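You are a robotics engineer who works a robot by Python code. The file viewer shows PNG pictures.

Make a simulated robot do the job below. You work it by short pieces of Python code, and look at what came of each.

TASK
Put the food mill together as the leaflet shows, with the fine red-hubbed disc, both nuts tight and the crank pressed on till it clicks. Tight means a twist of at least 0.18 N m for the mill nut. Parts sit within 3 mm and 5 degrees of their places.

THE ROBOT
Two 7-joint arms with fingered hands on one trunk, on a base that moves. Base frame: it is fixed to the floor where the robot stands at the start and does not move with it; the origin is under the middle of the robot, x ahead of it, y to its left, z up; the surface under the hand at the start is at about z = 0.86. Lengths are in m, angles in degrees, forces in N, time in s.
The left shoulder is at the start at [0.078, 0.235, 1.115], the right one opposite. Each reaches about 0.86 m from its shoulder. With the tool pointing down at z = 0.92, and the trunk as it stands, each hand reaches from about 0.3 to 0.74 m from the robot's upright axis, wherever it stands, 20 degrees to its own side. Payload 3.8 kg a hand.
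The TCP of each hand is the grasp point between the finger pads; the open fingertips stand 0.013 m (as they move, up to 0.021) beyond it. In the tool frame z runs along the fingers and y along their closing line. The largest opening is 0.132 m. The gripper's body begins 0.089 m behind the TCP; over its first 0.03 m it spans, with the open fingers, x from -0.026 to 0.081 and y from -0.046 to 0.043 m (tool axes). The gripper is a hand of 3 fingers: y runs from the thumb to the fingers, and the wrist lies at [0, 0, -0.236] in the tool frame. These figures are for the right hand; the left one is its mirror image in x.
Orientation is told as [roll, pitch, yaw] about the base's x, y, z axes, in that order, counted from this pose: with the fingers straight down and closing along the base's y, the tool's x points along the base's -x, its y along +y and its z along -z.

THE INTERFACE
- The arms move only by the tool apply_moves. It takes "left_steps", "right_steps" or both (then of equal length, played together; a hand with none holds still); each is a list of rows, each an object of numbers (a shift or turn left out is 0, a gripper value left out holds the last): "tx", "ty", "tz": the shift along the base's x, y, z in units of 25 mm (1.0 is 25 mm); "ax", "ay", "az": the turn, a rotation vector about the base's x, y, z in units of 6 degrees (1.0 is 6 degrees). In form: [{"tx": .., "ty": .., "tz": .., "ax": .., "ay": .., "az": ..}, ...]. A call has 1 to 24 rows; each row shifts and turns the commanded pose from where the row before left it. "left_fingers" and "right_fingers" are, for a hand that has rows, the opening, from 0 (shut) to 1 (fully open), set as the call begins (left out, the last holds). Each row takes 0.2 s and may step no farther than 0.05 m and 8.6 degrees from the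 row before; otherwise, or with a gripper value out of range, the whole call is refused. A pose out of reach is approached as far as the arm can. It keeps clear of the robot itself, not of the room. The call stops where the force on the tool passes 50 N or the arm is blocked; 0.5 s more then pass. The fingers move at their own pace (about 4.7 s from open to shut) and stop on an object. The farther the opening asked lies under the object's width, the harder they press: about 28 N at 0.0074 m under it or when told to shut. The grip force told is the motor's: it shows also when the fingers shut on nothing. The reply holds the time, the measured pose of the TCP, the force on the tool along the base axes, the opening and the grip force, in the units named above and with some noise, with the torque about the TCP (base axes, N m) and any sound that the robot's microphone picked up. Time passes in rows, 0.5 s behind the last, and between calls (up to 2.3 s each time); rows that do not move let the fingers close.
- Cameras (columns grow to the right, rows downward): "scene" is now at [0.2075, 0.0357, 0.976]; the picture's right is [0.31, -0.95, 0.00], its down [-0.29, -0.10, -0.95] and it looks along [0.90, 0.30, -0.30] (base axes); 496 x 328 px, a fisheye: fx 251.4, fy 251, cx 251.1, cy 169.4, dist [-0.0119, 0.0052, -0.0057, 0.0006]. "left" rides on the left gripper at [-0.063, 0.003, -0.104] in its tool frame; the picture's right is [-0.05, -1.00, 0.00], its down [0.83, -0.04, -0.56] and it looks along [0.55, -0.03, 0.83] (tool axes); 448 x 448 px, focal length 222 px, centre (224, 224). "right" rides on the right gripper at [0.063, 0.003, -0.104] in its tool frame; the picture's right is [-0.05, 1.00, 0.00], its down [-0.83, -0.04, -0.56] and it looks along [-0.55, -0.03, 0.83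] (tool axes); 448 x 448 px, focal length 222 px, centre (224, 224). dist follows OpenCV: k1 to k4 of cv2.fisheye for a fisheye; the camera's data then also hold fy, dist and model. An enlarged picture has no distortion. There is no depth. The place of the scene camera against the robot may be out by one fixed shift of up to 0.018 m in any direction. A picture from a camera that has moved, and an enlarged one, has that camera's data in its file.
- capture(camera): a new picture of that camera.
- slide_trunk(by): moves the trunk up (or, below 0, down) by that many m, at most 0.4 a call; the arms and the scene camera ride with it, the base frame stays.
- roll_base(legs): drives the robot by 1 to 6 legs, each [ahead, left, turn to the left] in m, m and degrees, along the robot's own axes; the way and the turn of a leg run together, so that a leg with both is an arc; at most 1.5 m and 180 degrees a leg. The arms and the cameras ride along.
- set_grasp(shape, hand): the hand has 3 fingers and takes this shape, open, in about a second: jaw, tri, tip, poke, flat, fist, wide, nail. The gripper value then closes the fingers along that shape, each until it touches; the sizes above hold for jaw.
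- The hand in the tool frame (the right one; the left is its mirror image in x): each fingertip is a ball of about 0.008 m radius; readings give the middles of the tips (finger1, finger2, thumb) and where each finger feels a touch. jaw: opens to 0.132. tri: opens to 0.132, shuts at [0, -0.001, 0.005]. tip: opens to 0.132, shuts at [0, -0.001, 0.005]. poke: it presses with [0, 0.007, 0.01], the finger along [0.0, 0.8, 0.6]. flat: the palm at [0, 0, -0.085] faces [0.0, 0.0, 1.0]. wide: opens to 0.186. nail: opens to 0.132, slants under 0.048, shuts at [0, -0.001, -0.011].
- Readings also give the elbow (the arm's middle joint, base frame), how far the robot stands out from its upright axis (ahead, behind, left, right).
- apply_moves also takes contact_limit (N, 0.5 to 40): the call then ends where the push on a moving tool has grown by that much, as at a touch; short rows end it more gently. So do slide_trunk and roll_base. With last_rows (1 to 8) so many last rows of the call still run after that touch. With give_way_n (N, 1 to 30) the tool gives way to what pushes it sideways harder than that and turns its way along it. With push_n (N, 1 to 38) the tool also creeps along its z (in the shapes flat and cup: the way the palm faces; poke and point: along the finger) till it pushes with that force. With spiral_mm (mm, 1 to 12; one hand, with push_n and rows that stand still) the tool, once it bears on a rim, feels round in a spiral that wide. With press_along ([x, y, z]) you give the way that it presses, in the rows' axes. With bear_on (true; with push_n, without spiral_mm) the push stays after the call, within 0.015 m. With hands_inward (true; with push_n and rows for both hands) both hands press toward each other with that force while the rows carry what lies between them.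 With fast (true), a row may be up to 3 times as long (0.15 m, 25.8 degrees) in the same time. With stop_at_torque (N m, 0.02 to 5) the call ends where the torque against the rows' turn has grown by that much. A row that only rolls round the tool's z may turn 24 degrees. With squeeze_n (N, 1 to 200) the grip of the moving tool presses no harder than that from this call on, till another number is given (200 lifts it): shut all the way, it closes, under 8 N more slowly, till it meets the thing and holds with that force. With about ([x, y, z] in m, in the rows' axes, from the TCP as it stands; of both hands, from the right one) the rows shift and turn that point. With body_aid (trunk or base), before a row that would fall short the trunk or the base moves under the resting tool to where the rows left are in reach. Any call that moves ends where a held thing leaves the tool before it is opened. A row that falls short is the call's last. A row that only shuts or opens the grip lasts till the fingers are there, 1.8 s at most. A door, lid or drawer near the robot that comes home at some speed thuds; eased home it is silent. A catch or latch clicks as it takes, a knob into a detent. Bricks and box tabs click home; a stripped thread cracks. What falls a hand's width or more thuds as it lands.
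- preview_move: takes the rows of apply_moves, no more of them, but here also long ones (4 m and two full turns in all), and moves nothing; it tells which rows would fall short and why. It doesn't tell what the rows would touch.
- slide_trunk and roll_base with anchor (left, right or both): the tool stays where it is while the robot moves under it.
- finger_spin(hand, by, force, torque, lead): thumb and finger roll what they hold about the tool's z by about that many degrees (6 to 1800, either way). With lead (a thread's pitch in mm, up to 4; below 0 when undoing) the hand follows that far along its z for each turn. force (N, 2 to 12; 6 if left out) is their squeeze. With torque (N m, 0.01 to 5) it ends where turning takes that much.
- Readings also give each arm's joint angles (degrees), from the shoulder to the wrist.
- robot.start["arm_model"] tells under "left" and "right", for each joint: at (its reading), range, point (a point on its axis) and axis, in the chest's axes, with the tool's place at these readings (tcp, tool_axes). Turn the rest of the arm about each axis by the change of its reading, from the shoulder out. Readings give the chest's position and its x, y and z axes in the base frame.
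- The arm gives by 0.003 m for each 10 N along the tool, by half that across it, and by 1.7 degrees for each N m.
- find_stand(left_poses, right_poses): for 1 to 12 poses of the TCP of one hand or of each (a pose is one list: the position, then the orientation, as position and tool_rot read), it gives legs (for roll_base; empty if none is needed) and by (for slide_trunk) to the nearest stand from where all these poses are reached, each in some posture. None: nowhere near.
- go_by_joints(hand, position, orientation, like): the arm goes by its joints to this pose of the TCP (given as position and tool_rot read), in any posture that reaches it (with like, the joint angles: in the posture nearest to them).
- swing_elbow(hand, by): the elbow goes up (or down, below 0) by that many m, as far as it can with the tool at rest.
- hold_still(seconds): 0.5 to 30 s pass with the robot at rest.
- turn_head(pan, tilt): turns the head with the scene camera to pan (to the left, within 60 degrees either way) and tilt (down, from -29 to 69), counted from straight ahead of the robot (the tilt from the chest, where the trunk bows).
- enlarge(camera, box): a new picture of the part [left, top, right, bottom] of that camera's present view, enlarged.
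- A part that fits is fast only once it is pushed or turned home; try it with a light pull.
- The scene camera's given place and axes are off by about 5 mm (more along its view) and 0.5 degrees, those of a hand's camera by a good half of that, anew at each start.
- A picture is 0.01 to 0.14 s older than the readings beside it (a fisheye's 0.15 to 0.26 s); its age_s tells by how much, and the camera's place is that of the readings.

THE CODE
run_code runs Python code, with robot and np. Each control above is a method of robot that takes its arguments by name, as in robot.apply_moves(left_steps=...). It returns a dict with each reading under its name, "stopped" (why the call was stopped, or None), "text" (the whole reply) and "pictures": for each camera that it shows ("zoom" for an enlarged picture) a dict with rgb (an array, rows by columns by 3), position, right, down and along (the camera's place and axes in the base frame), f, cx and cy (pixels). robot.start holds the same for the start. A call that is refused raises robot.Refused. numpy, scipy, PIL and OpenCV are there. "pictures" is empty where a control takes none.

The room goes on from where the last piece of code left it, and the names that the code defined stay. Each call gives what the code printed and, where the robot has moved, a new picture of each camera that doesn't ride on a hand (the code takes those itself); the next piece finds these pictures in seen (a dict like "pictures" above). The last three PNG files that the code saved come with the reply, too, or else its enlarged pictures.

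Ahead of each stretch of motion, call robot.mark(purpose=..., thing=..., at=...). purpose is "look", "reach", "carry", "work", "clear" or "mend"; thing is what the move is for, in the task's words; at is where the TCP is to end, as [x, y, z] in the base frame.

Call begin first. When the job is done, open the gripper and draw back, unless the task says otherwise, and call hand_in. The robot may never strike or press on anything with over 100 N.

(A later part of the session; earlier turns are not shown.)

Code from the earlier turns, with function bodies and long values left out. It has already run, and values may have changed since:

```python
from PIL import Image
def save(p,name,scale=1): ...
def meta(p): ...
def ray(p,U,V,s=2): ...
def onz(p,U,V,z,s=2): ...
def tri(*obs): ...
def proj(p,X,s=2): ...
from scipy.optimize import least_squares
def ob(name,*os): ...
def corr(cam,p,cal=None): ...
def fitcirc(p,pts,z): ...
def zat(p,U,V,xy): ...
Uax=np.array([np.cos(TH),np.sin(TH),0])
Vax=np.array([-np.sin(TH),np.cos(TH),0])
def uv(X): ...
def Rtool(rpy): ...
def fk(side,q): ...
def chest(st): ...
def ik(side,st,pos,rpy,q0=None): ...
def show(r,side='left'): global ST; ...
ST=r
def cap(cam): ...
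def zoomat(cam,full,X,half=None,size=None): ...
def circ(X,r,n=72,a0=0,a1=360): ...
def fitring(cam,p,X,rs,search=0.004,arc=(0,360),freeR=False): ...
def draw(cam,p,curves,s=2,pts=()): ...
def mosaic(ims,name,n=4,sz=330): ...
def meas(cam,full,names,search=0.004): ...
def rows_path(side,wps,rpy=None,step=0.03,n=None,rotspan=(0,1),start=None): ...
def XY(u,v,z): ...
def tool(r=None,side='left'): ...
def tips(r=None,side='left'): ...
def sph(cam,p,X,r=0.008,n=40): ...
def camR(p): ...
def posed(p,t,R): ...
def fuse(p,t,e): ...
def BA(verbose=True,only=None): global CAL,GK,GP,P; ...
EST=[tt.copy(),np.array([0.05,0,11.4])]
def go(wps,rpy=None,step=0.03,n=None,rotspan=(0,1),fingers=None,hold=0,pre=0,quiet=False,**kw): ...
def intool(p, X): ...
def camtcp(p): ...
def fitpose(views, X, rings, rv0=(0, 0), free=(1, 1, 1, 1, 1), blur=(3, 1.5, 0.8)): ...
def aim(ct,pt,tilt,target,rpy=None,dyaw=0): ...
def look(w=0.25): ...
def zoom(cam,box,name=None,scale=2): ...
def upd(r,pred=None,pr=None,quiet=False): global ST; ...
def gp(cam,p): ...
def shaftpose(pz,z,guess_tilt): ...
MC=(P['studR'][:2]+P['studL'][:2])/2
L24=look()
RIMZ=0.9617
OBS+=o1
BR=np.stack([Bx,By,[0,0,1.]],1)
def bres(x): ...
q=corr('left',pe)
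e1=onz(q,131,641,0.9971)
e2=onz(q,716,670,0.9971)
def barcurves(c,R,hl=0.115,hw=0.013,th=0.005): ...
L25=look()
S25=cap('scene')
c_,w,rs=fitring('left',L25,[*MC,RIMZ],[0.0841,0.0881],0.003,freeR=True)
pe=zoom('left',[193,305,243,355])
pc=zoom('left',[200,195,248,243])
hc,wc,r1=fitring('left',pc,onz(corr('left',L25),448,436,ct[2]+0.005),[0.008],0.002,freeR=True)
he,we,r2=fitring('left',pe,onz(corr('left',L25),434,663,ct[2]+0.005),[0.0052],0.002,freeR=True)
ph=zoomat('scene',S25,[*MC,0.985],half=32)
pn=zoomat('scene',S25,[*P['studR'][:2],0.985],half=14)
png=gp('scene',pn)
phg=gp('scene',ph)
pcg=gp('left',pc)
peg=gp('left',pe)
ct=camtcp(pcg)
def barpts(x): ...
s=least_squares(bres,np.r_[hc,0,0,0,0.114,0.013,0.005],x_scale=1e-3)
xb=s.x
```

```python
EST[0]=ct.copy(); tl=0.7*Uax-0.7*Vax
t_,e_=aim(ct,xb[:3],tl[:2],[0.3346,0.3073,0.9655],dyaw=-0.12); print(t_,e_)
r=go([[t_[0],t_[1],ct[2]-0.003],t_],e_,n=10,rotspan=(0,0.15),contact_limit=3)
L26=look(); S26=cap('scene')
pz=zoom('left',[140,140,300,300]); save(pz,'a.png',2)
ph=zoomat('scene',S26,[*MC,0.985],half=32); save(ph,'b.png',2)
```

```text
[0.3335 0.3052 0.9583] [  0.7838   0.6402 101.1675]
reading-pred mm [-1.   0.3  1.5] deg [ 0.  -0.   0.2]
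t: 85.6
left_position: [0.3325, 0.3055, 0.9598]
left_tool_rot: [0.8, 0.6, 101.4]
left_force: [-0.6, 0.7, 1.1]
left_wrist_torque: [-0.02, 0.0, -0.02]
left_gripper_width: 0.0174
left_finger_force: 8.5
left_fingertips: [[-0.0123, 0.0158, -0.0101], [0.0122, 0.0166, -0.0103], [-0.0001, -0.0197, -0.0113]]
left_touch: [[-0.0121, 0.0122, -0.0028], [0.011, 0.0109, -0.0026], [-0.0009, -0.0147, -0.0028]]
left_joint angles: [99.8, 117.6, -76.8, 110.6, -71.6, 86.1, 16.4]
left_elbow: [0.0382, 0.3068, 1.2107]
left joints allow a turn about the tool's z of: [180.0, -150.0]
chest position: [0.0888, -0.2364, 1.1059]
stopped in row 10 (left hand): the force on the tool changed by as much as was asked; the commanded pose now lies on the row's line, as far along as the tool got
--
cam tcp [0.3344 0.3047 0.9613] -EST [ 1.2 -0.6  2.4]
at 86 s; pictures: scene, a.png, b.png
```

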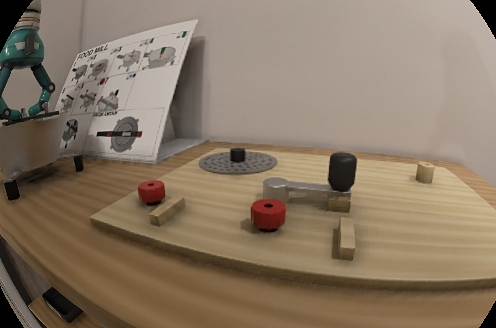

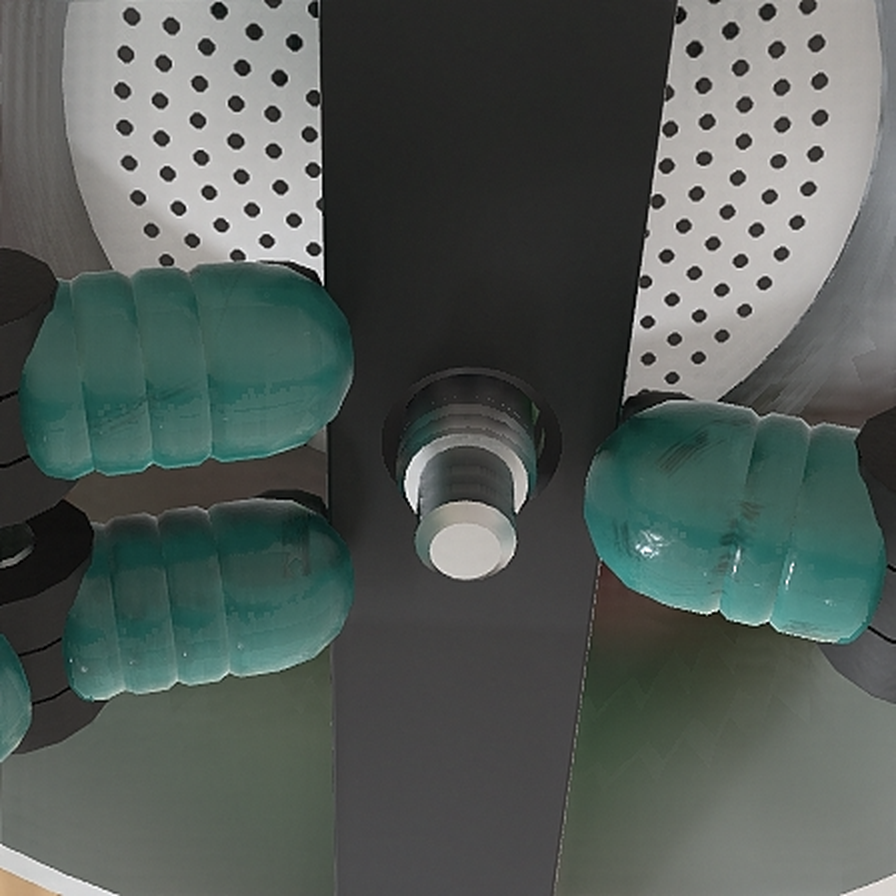

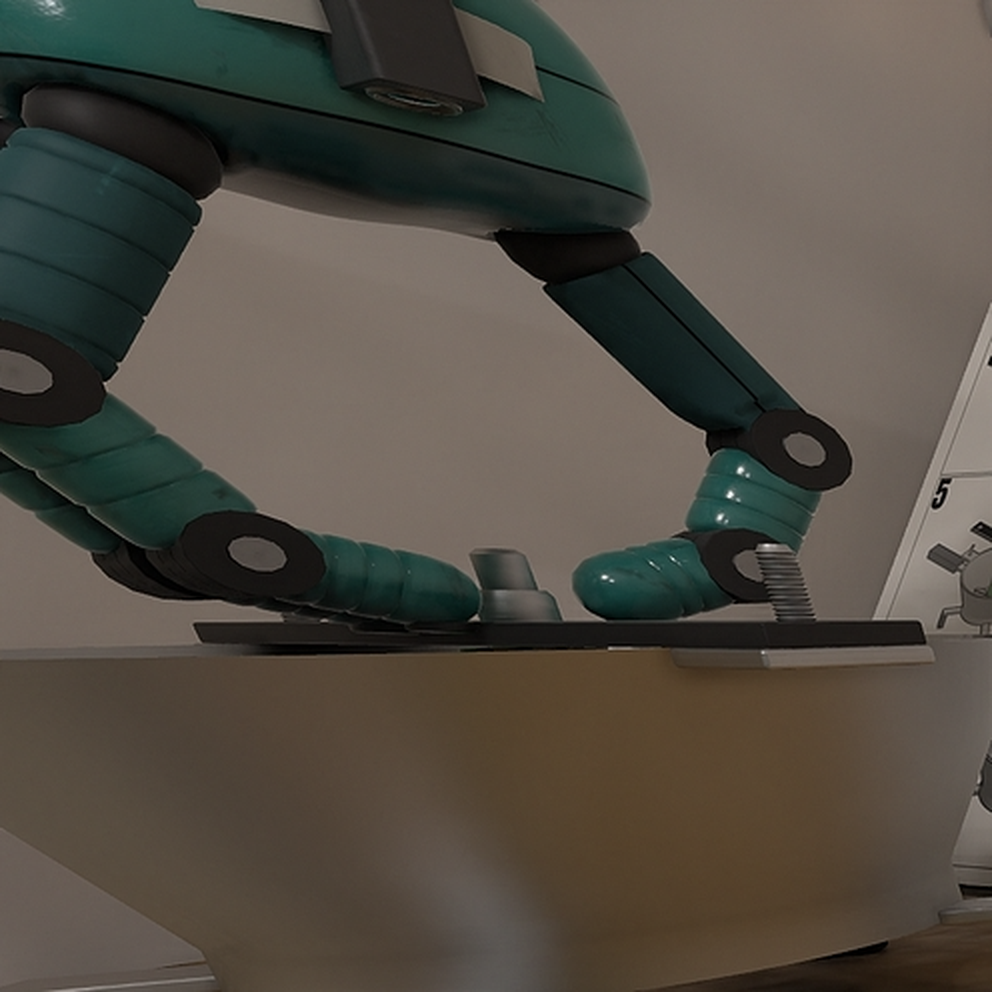

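```python
EST[0][2]=0.9598
up=EST[0].copy(); up[2]=1.012
robot.mark(purpose='clear',thing='cross bar',at=up.tolist())
r=go([up],[0,0,101.3],n=5,pre=3,fingers=0.35,rotspan=(0.3,1),quiet=True)
L27=look(); save(L27,'a.png',2)
S27=cap('scene'); ph=zoomat('scene',S27,[*MC,0.975],half=30); save(ph,'b.png',2)
N1=P['nut1'].copy(); print(N1)
robot.mark(purpose='reach',thing='first nut',at=[float(N1[0]),float(N1[1]),0.8875])
r=robot.set_grasp(shape='tip',hand='left'); upd(r,EST[0],EST[1],True)
r=go([XY(0.389,0.09,1.008),N1+0.02*Vax+[0,0,0.06],N1+[0,0,0.033]],[0,0,90],n=16,fingers=0.28,quiet=True)
print(ST['left_gripper_width'])
L28=look(); save(L28,'l.png',2); o1,i1=meas('left',L28,['nut1'])
```

```text
reading-pred mm [0.7 1.  0.8] deg [-0.1  0.4  0.1]
cam tcp [0.3341 0.3042 1.0132] -EST [ 0.4 -1.4  0.9]
[0.3934 0.0208 0.8893]
reading-pred mm [ 0.3  1.1 -0.1] deg [-0.   0.2  0. ]
reading-pred mm [-0.7 -0.6 -0.5] deg [0.3 0.  0.1]
0.037
cam tcp [0.3936 0.0196 0.9228] -EST [ 0.4 -0.9  0.7]
left nut1 [0.3937 0.0211 0.8893] [0.2 0.3] [0.0031 0.0122]
at 93 s; pictures: scene, a.png, b.png, l.png
```

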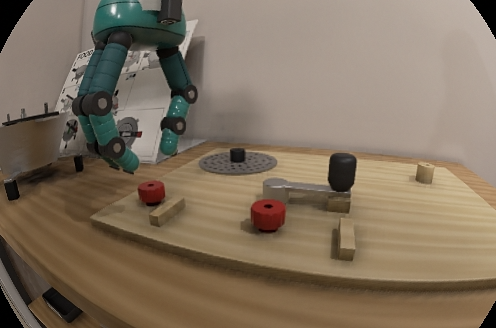

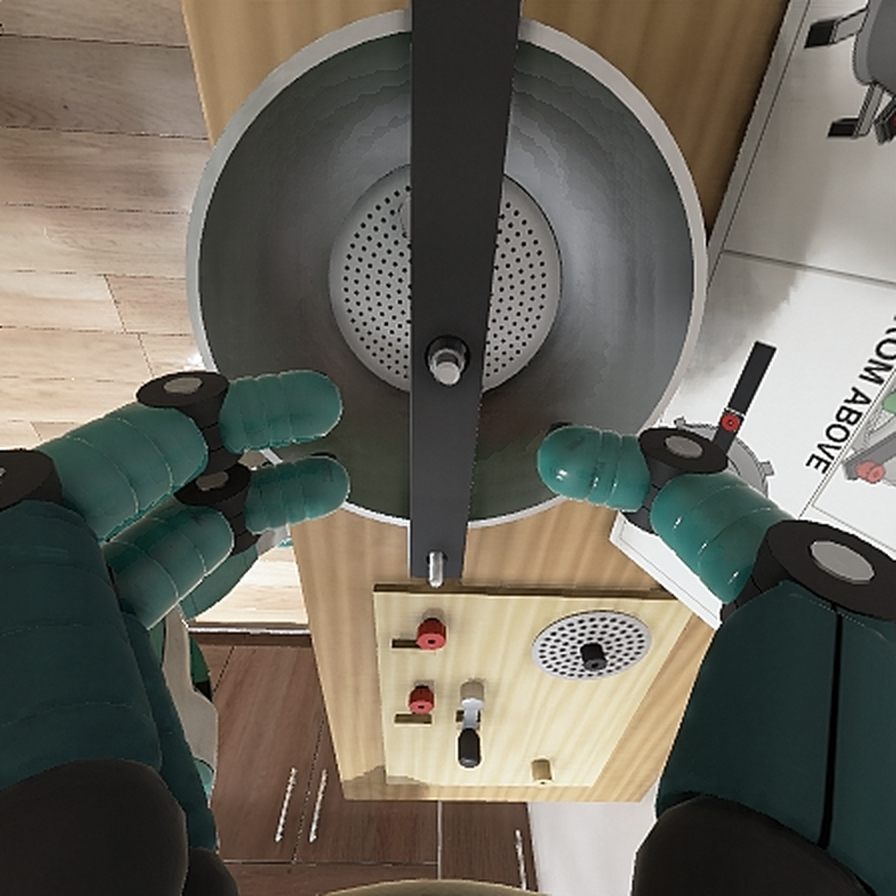

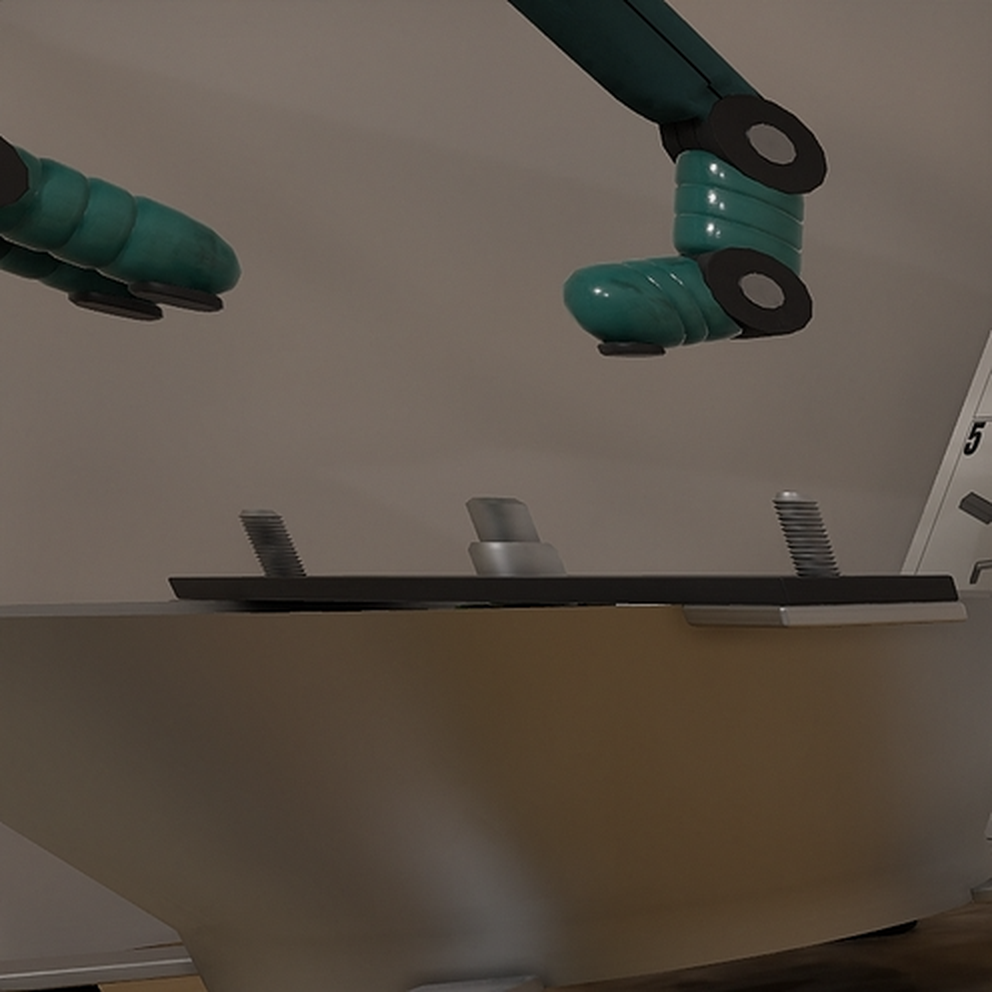

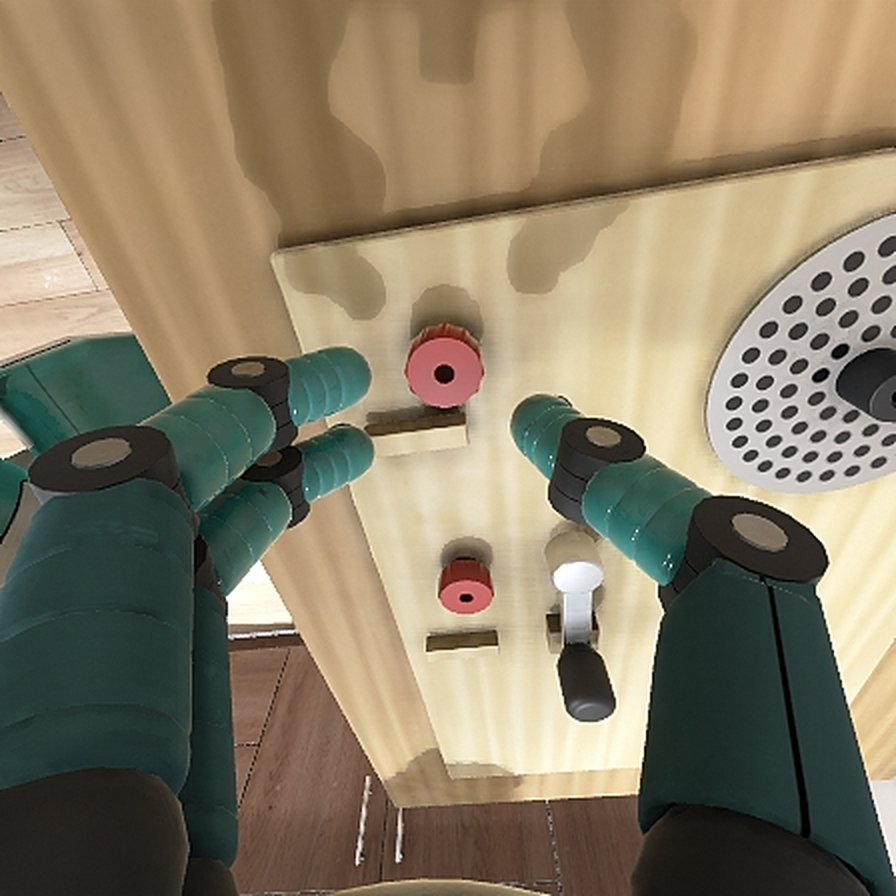

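```python
OBS+=o1
def pick_round(name,g,yaw,ztop,sq=7,yoff=0.0):
    r=go([g],[0,0,yaw],step=0.012,quiet=True)
    L=look(); o2,i2=meas('left',L,[name]); X=onz(corr('left',o2[0][2]),o2[0][3],o2[0][4],ztop); it=intool(L,X); print('in tool',it,ST['left_force'])
    if np.linalg.norm(it[:2]-[0,yoff])<0.003:
        OBS.extend(o2)
        d=Rtool(EST[1])@[it[0],it[1]-yoff,0]
        r=go([EST[0]+d],n=2,hold=5,fingers=0.0,squeeze_n=sq)
        L=look()
    else: print('NOT CLOSED')
    pz=zoom('left',[165,160,275,270]); save(pz,'a.png',2)
    ph=zoomat('scene',cap('scene'),g-[0,0,0.005],half=35); save(ph,'b.png',2)
    return L,pz
L29,pz=pick_round('nut1',np.array([0.3937,0.0211,0.8872]),90,0.8893)
```

```text
reading-pred mm [-0.4 -0.3  0.2] deg [0.3 0.  0.1]
cam tcp [0.3941 0.0198 0.8878] -EST [ 0.5 -1.2  0.5]
left nut1 [0.3937 0.0205 0.8893] [ 0.3 -0.3] [0.0031 0.0122]
in tool [ 0.0002 -0.     -0.0019] [-0.1, 0.6, -0.5]
reading-pred mm [-0.3  0.3  0. ] deg [0.1 0.1 0. ]
t: 96.8
left_position: [0.3934, 0.0208, 0.8874]
left_tool_rot: [0.3, 0.1, 90.1]
left_force: [-0.5, -0.9, 0.3]
left_mean force: [0.29, -0.08, -0.11]
left_wrist_torque: [-0.05, 0.0, -0.02]
left_gripper_width: 0.0188
left_finger_force: 7.2
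left_fingertips: [[-0.0127, 0.0176, 0.0041], [0.0123, 0.0191, 0.005], [0.0003, -0.0149, 0.0041]]
left_touch: [[-0.0074, 0.0128, 0.0044], [0.0081, 0.0147, 0.0049], [0.0003, -0.0089, 0.0048]]
left_joint angles: [101.3, 77.4, -72.6, 132.1, -85.2, 84.1, 66.7]
left_elbow: [0.2521, 0.2848, 1.1524]
left joints allow a turn about the tool's z of: [240.0, -100.0]
chest position: [0.0892, -0.236, 1.1066]
--
cam tcp [0.3942 0.0198 0.8878] -EST [ 0.6 -0.8  0.4]
at 97 s; pictures: scene, a.png, b.png
```

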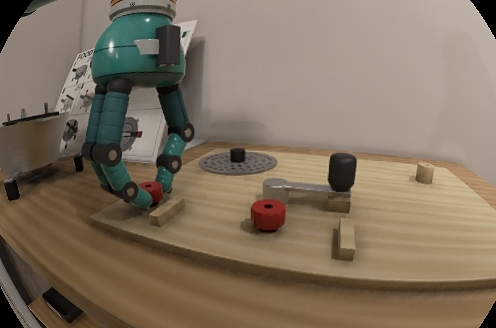

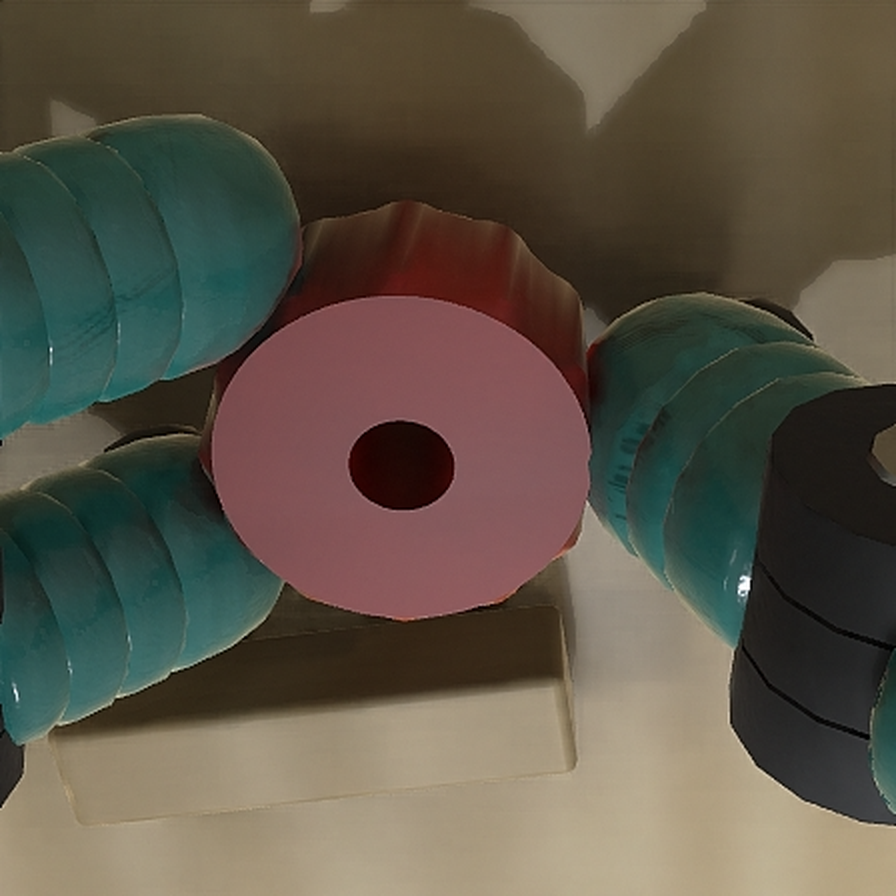

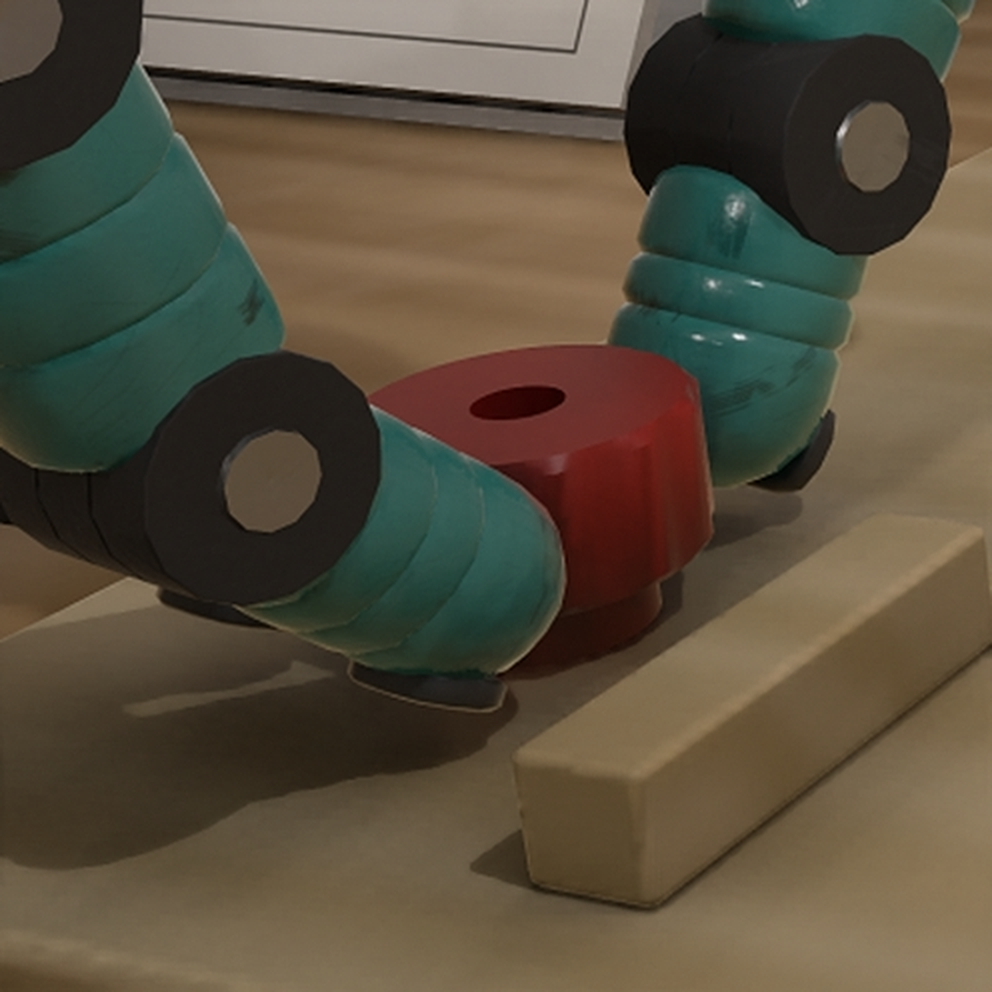

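```python
def upd(r,pred=None,pr=None,quiet=False):
    global ST
    ST=r; m=np.array(r['left_position']); e=np.array(r['left_tool_rot'],float)
    ref=EST[1] if pr is None else pr
    e[2]+=360*np.round((ref[2]-e[2])/360)
    if pred is not None and quiet<2: print('reading-pred mm',np.round((m-pred)*1e3,1),'deg',np.round(e-pr,1))
    EST[0]=m if pred is None else np.where(abs(m-pred)<0.003,0.65*pred+0.35*m,m)
    EST[1]=e if pr is None else np.where(abs(e-pr)<0.6,0.4*pr+0.6*e,e)
    if not quiet: show(r)
    elif r['stopped']: print('STOPPED',r['stopped'])
def nutpose(name='a.png',guess=(402,464)):
    pz=zoom('left',[165,160,275,270]); q=corr('left',pz); ct=camtcp(pz)
    X0=onz(q,*guess,ct[2]+0.0022)
    c_,tl,cv_=fitpose([('left',pz)],X0,[(0.0121,0,(0,360)),(0.0034,0,(0,360))])
    Image.fromarray(draw('left',pz,[c[::2] for c in cv_])).save(name)
    print('nut top',c_,'tilt',tl,'in tool',intool(pz,c_)); return c_,tl
nutpose('c.png')
SLp=P['studL'].copy()
tgt=SLp+[0,0,0.043]-Rtool([0,0,215])@[0,0.004,0]
robot.mark(purpose='carry',thing='first nut',at=(tgt-[0,0,0.027]).tolist())
r=go([EST[0]+[0,0,0.035],XY(0.385,0.03,1.01),XY(0.387,0.15,1.028),tgt],[0,0,215],n=22,rotspan=(0.05,1),hold=1)
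L30=look(); c_,tl=nutpose()
o1,i1=meas('left',L30,['studL','shaftM2']); mosaic(i1+[np.asarray(L30['rgb'])],'c.png',sz=448)
S30=cap('scene'); ph=zoomat('scene',S30,SLp+[0,0,0.02],half=20); save(ph,'b.png',2)
```

```text
nut top [0.3903 0.0198 0.8893] tilt [-0.2246 -0.4885] in tool [ 0.0006  0.0035 -0.0018]
reading-pred mm [ 0.6  1.8 -0. ] deg [-0.3 -0.3 -0.2]
t: 101.8
left_position: [0.3131, 0.4123, 1.025]
left_tool_rot: [-0.3, -0.3, -145.2]
left_force: [-1.0, -0.6, 0.3]
left_wrist_torque: [0.03, 0.04, 0.01]
left_gripper_width: 0.0188
left_finger_force: 6.2
left_fingertips: [[-0.0127, 0.0176, 0.0041], [0.0123, 0.0191, 0.005], [0.0003, -0.0149, 0.0041]]
left_touch: [[-0.0077, 0.0128, 0.0052], [0.0074, 0.0138, 0.0045], [-0.0003, -0.0094, 0.0035]]
left_joint angles: [104.2, 117.5, -75.7, 87.7, -73.1, 98.0, 109.8]
left_elbow: [0.0379, 0.3076, 1.2114]
left joints allow a turn about the tool's z of: [280.0, -60.0]
chest position: [0.0892, -0.2361, 1.1065]
--
cam tcp [0.3143 0.4129 1.0246] -EST [ 1.6  1.7 -0.4]
nut top [0.3154 0.409  1.0269] tilt [0.3572 1.3617] in tool [ 0.0004  0.0035 -0.0021]
left studL [0.3154 0.4067 0.982 ] [ 0.6 -0.5] [0.0022]
left shaftM2 [0.3353 0.3057 0.9829] [ 1.  -1.3] [0.0028]
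at 102 s; pictures: scene, a.png, c.png, b.png
```

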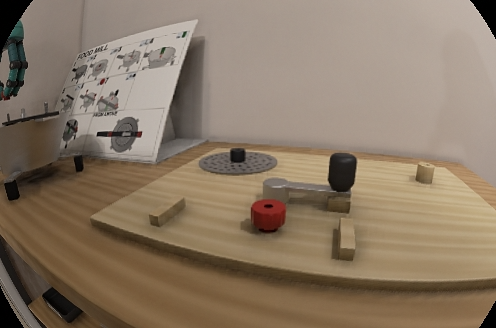

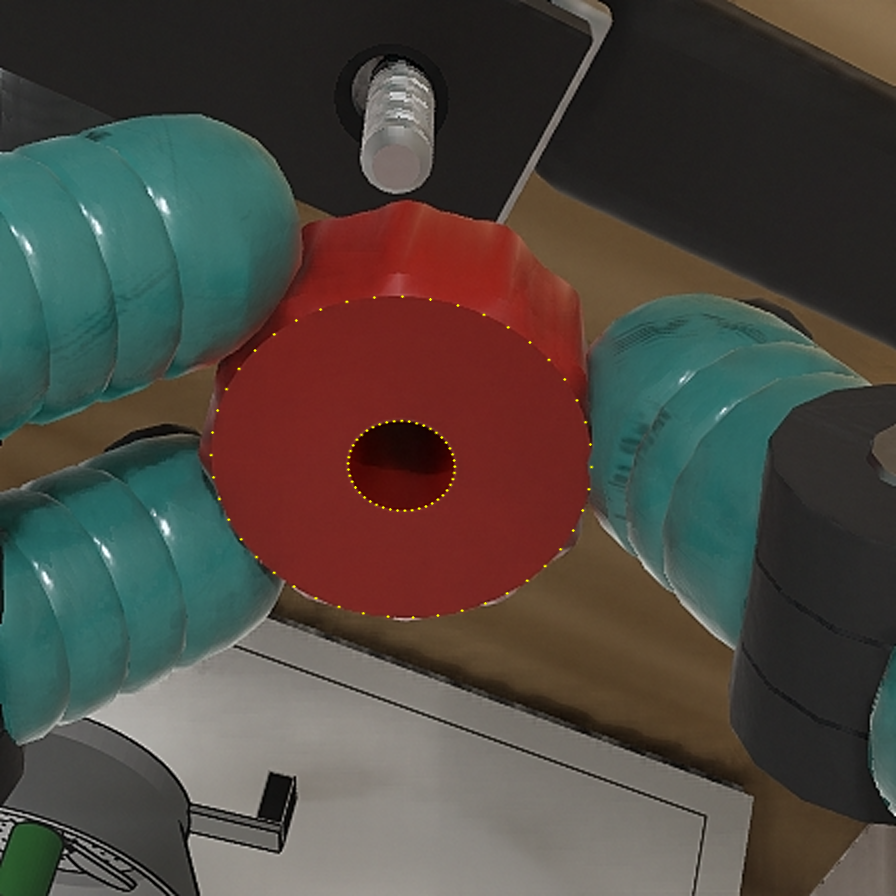

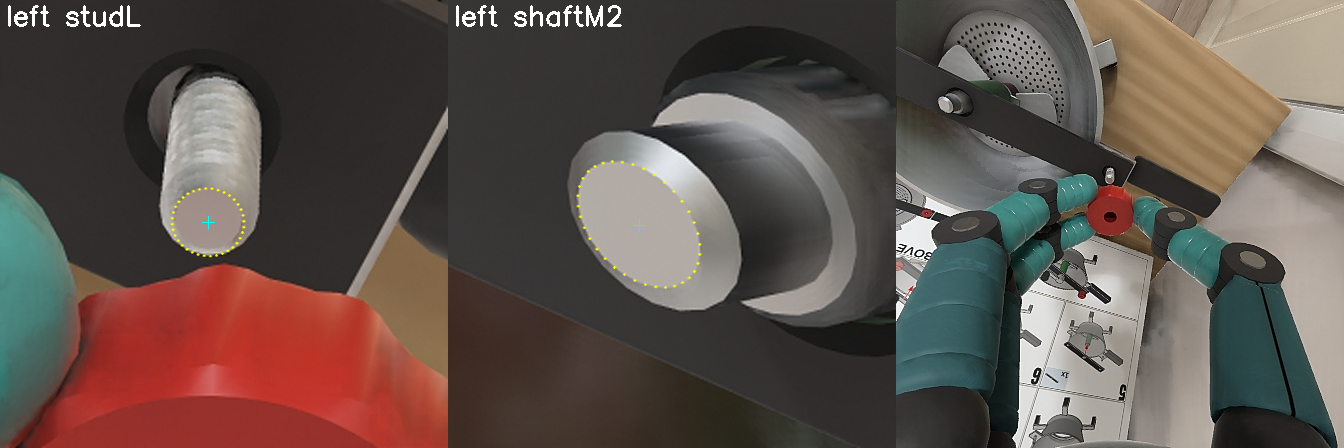

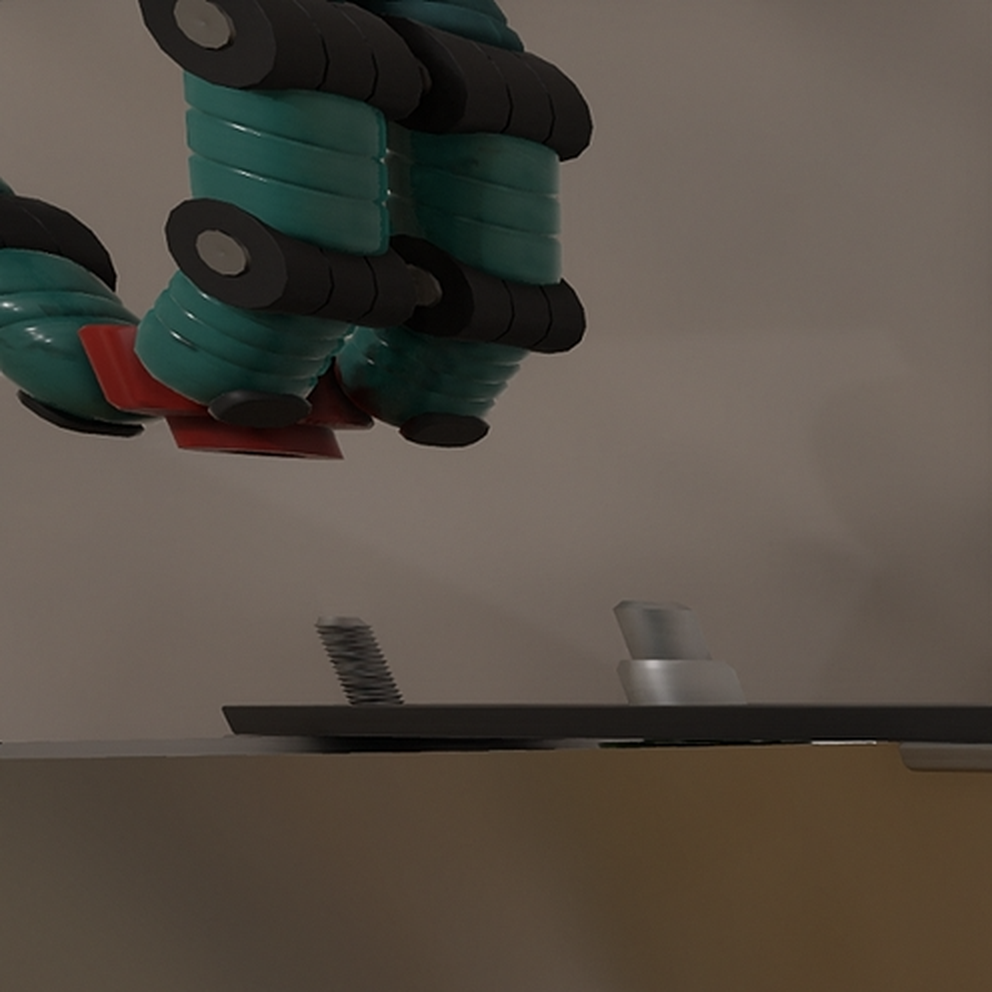

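```python
pz=zoom('left',[165,160,275,270]); st=onz(corr('left',pz),397,168,0.982); print(st)
q=corr('scene',ph); print(zat(q,261,453,c_[:2]),zat(q,340,617,st[:2]))
d=st-c_; d[2]=0; z0=EST[0][2]; print(d)
r=go([EST[0]+d+[0,0,-0.012],EST[0]+d+[0,0,-0.023]],[0,0,215],n=4,hold=1,quiet=True)
S31=cap('scene'); ph=zoomat('scene',S31,SLp+[0,0,0.005],half=14); save(ph,'b.png',2)
L31=look(); c_,tl=nutpose(); o1,i1=meas('left',L31,['shaftM2'])
```

```text
[0.3152 0.4067 0.982 ]
(np.float64(1.0095), 0.001) (np.float64(0.9822), 0.0004)
[-0.0002 -0.0023  0.    ]
reading-pred mm [-0.7  1.2  0.5] deg [-0.3 -0.3 -0.2]
cam tcp [0.3157 0.4108 1.001 ] -EST [ 3.   1.1 -1. ]
nut top [0.3157 0.4074 1.0038] tilt [0.4292 1.2746] in tool [ 0.0004  0.0035 -0.002 ]
left shaftM2 [0.3349 0.3063 0.9829] [ 0.7 -0.7] [0.0028]
at 103 s; pictures: scene, b.png, a.png
```

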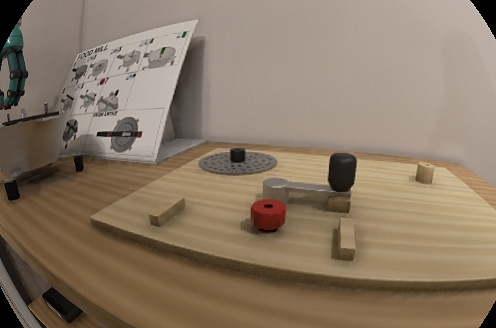

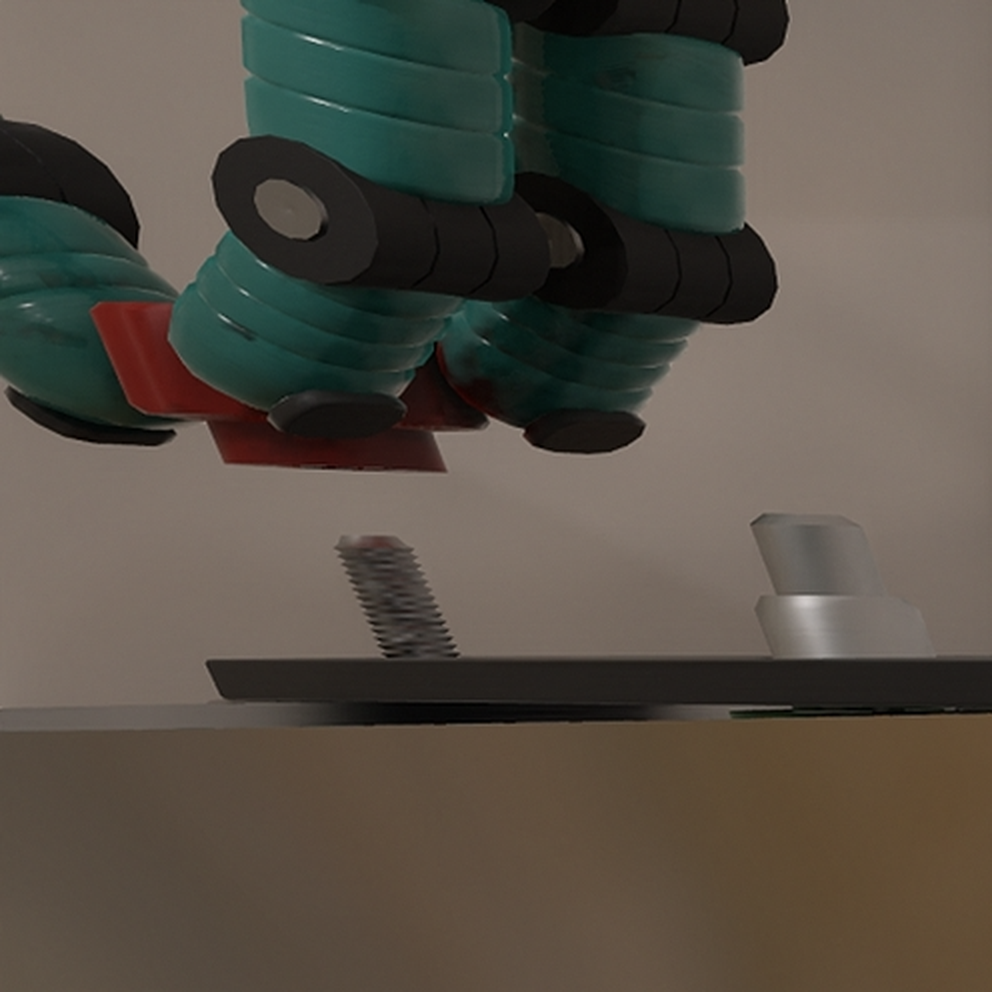

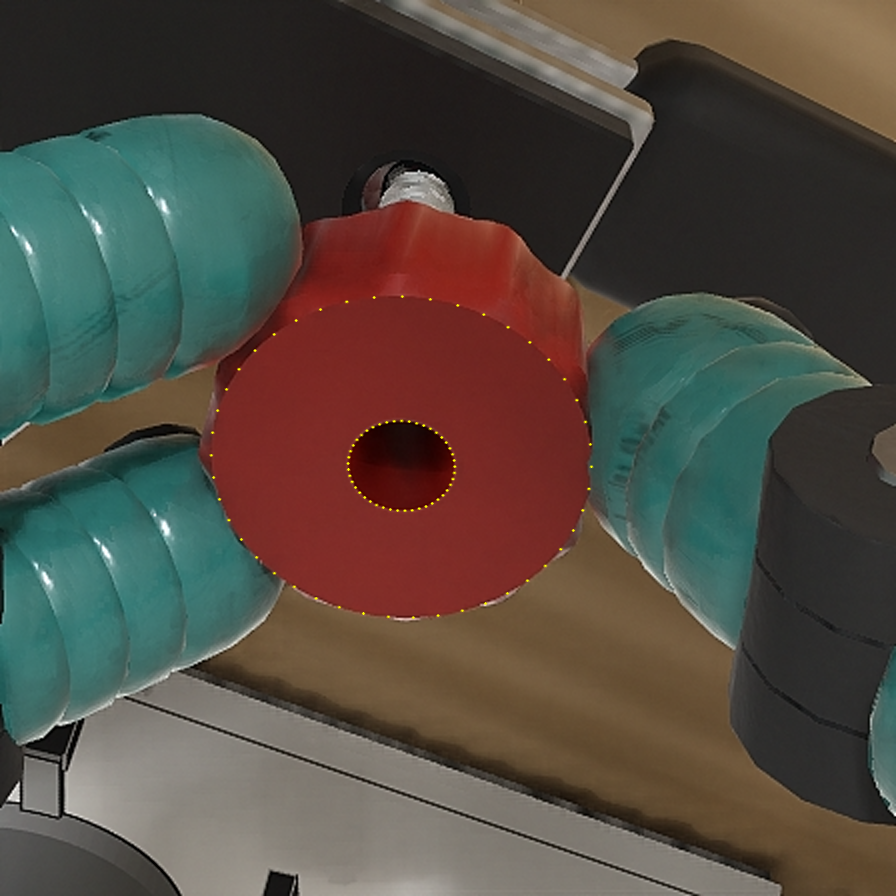

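```python
q=corr('scene',ph); print(zat(q,335,467,c_[:2]),zat(q,369,535,c_[:2]),zat(q,224,463,c_[:2]),zat(q,446,471,c_[:2]))
r=go([EST[0]+[0,0,-0.012]],n=6,contact_limit=2)
S31=cap('scene'); ph=zoomat('scene',S31,SLp+[0,0,0.005],half=14); save(ph,'b.png',2)
L31=look(); c_,tl=nutpose()
```

```text
(np.float64(0.9904), 0.0011) (np.float64(0.9821), 0.0008) (np.float64(0.9905), 0.0089) (np.float64(0.9902), -0.0071)
reading-pred mm [-2.2 -0.5  0.6] deg [-0.1 -0.1 -0.1]
t: 104.3
left_position: [0.3112, 0.4095, 0.9904]
left_tool_rot: [-0.3, -0.3, -145.2]
left_force: [-0.4, 0.3, -0.3]
left_wrist_torque: [-0.02, -0.02, 0.02]
left_gripper_width: 0.0188
left_finger_force: 7.2
left_fingertips: [[-0.0127, 0.0176, 0.0041], [0.0123, 0.0191, 0.005], [0.0003, -0.0149, 0.0041]]
left_touch: [[-0.0078, 0.0132, 0.0055], [0.008, 0.0149, 0.0055], [0.0, -0.0091, 0.0037]]
left_joint angles: [101.0, 118.5, -78.8, 91.1, -72.2, 91.3, 110.3]
left_elbow: [0.0313, 0.3074, 1.21]
left joints allow a turn about the tool's z of: [280.0, -60.0]
chest position: [0.0892, -0.2361, 1.1065]
--
cam tcp [0.3126 0.4102 0.9908] -EST [-0.   0.4  0.8]
nut top [0.3149 0.4073 0.9923] tilt [0.5902 0.8577] in tool [ 0.0004  0.0035 -0.0021]
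at 104 s; pictures: scene, b.png, a.png
```

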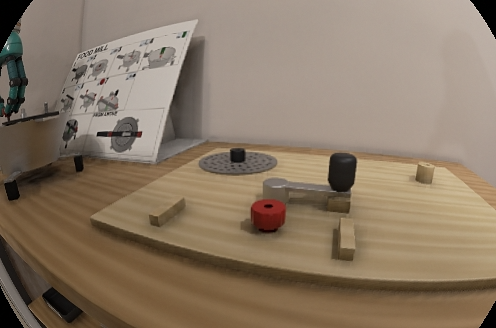

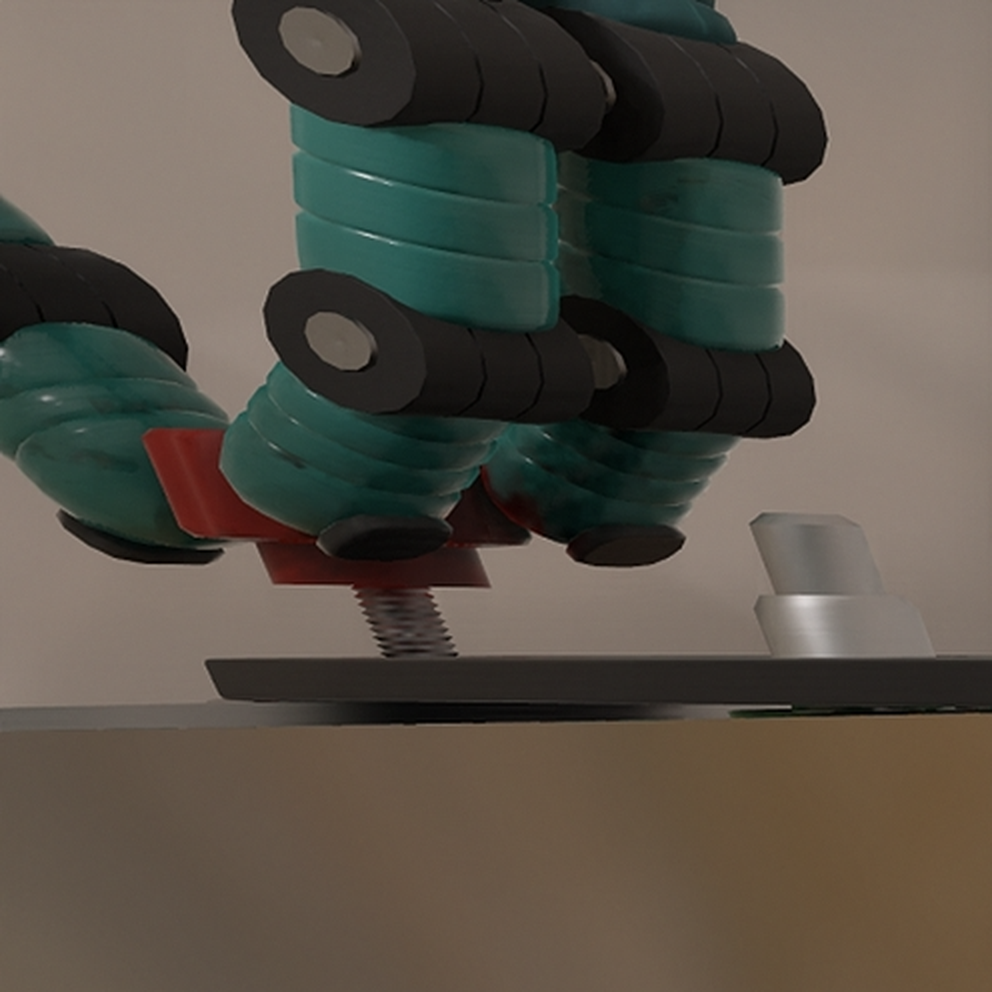

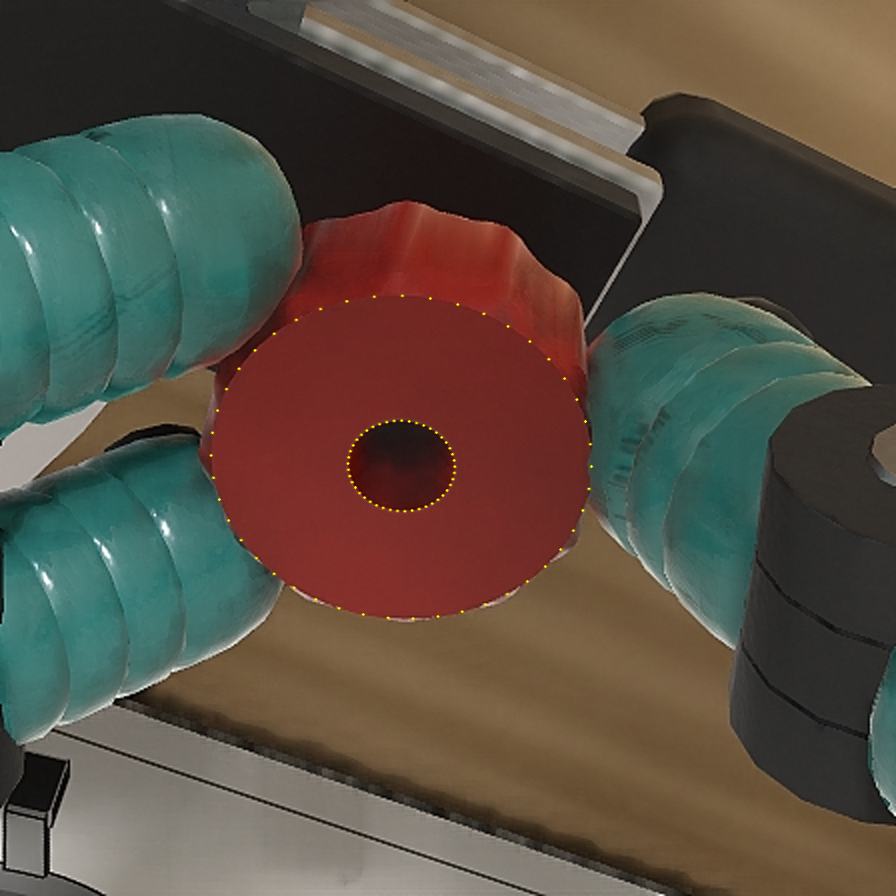

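```python
r=go([EST[0]+[0,0,-0.005]],n=5,contact_limit=2)
S31=cap('scene'); ph=zoomat('scene',S31,SLp+[0,0,0.005],half=14); save(ph,'b.png',2)
L31=look(); c_,tl=nutpose()
```

```text
reading-pred mm [-1.  -0.6  1. ] deg [-0.   0.1 -0. ]
t: 106.2
left_position: [0.3116, 0.4093, 0.9862]
left_tool_rot: [-0.3, -0.2, -145.2]
left_force: [1.2, 0.3, 0.5]
left_wrist_torque: [-0.02, 0.02, 0.02]
left_gripper_width: 0.0188
left_finger_force: 7.0
left_fingertips: [[-0.0127, 0.0176, 0.0041], [0.0123, 0.0191, 0.005], [0.0003, -0.0149, 0.0041]]
left_touch: [[-0.008, 0.0135, 0.0044], [0.0084, 0.0137, 0.0052], [-0.0003, -0.0086, 0.0036]]
left_joint angles: [100.6, 118.5, -79.1, 91.3, -72.1, 90.5, 110.3]
left_elbow: [0.0296, 0.3101, 1.2127]
left joints allow a turn about the tool's z of: [280.0, -60.0]
chest position: [0.0893, -0.2361, 1.1065]
stopped in row 5 (left hand): the force on the tool changed by as much as was asked; the commanded pose now lies on the row's line, as far along as the tool got
--
cam tcp [0.3143 0.4113 0.9857] -EST [2.1 1.6 0.1]
nut top [0.315  0.4077 0.9878] tilt [-0.1553  0.0709] in tool [ 0.0004  0.0032 -0.0023]
at 106 s; pictures: scene, b.png, a.png
```

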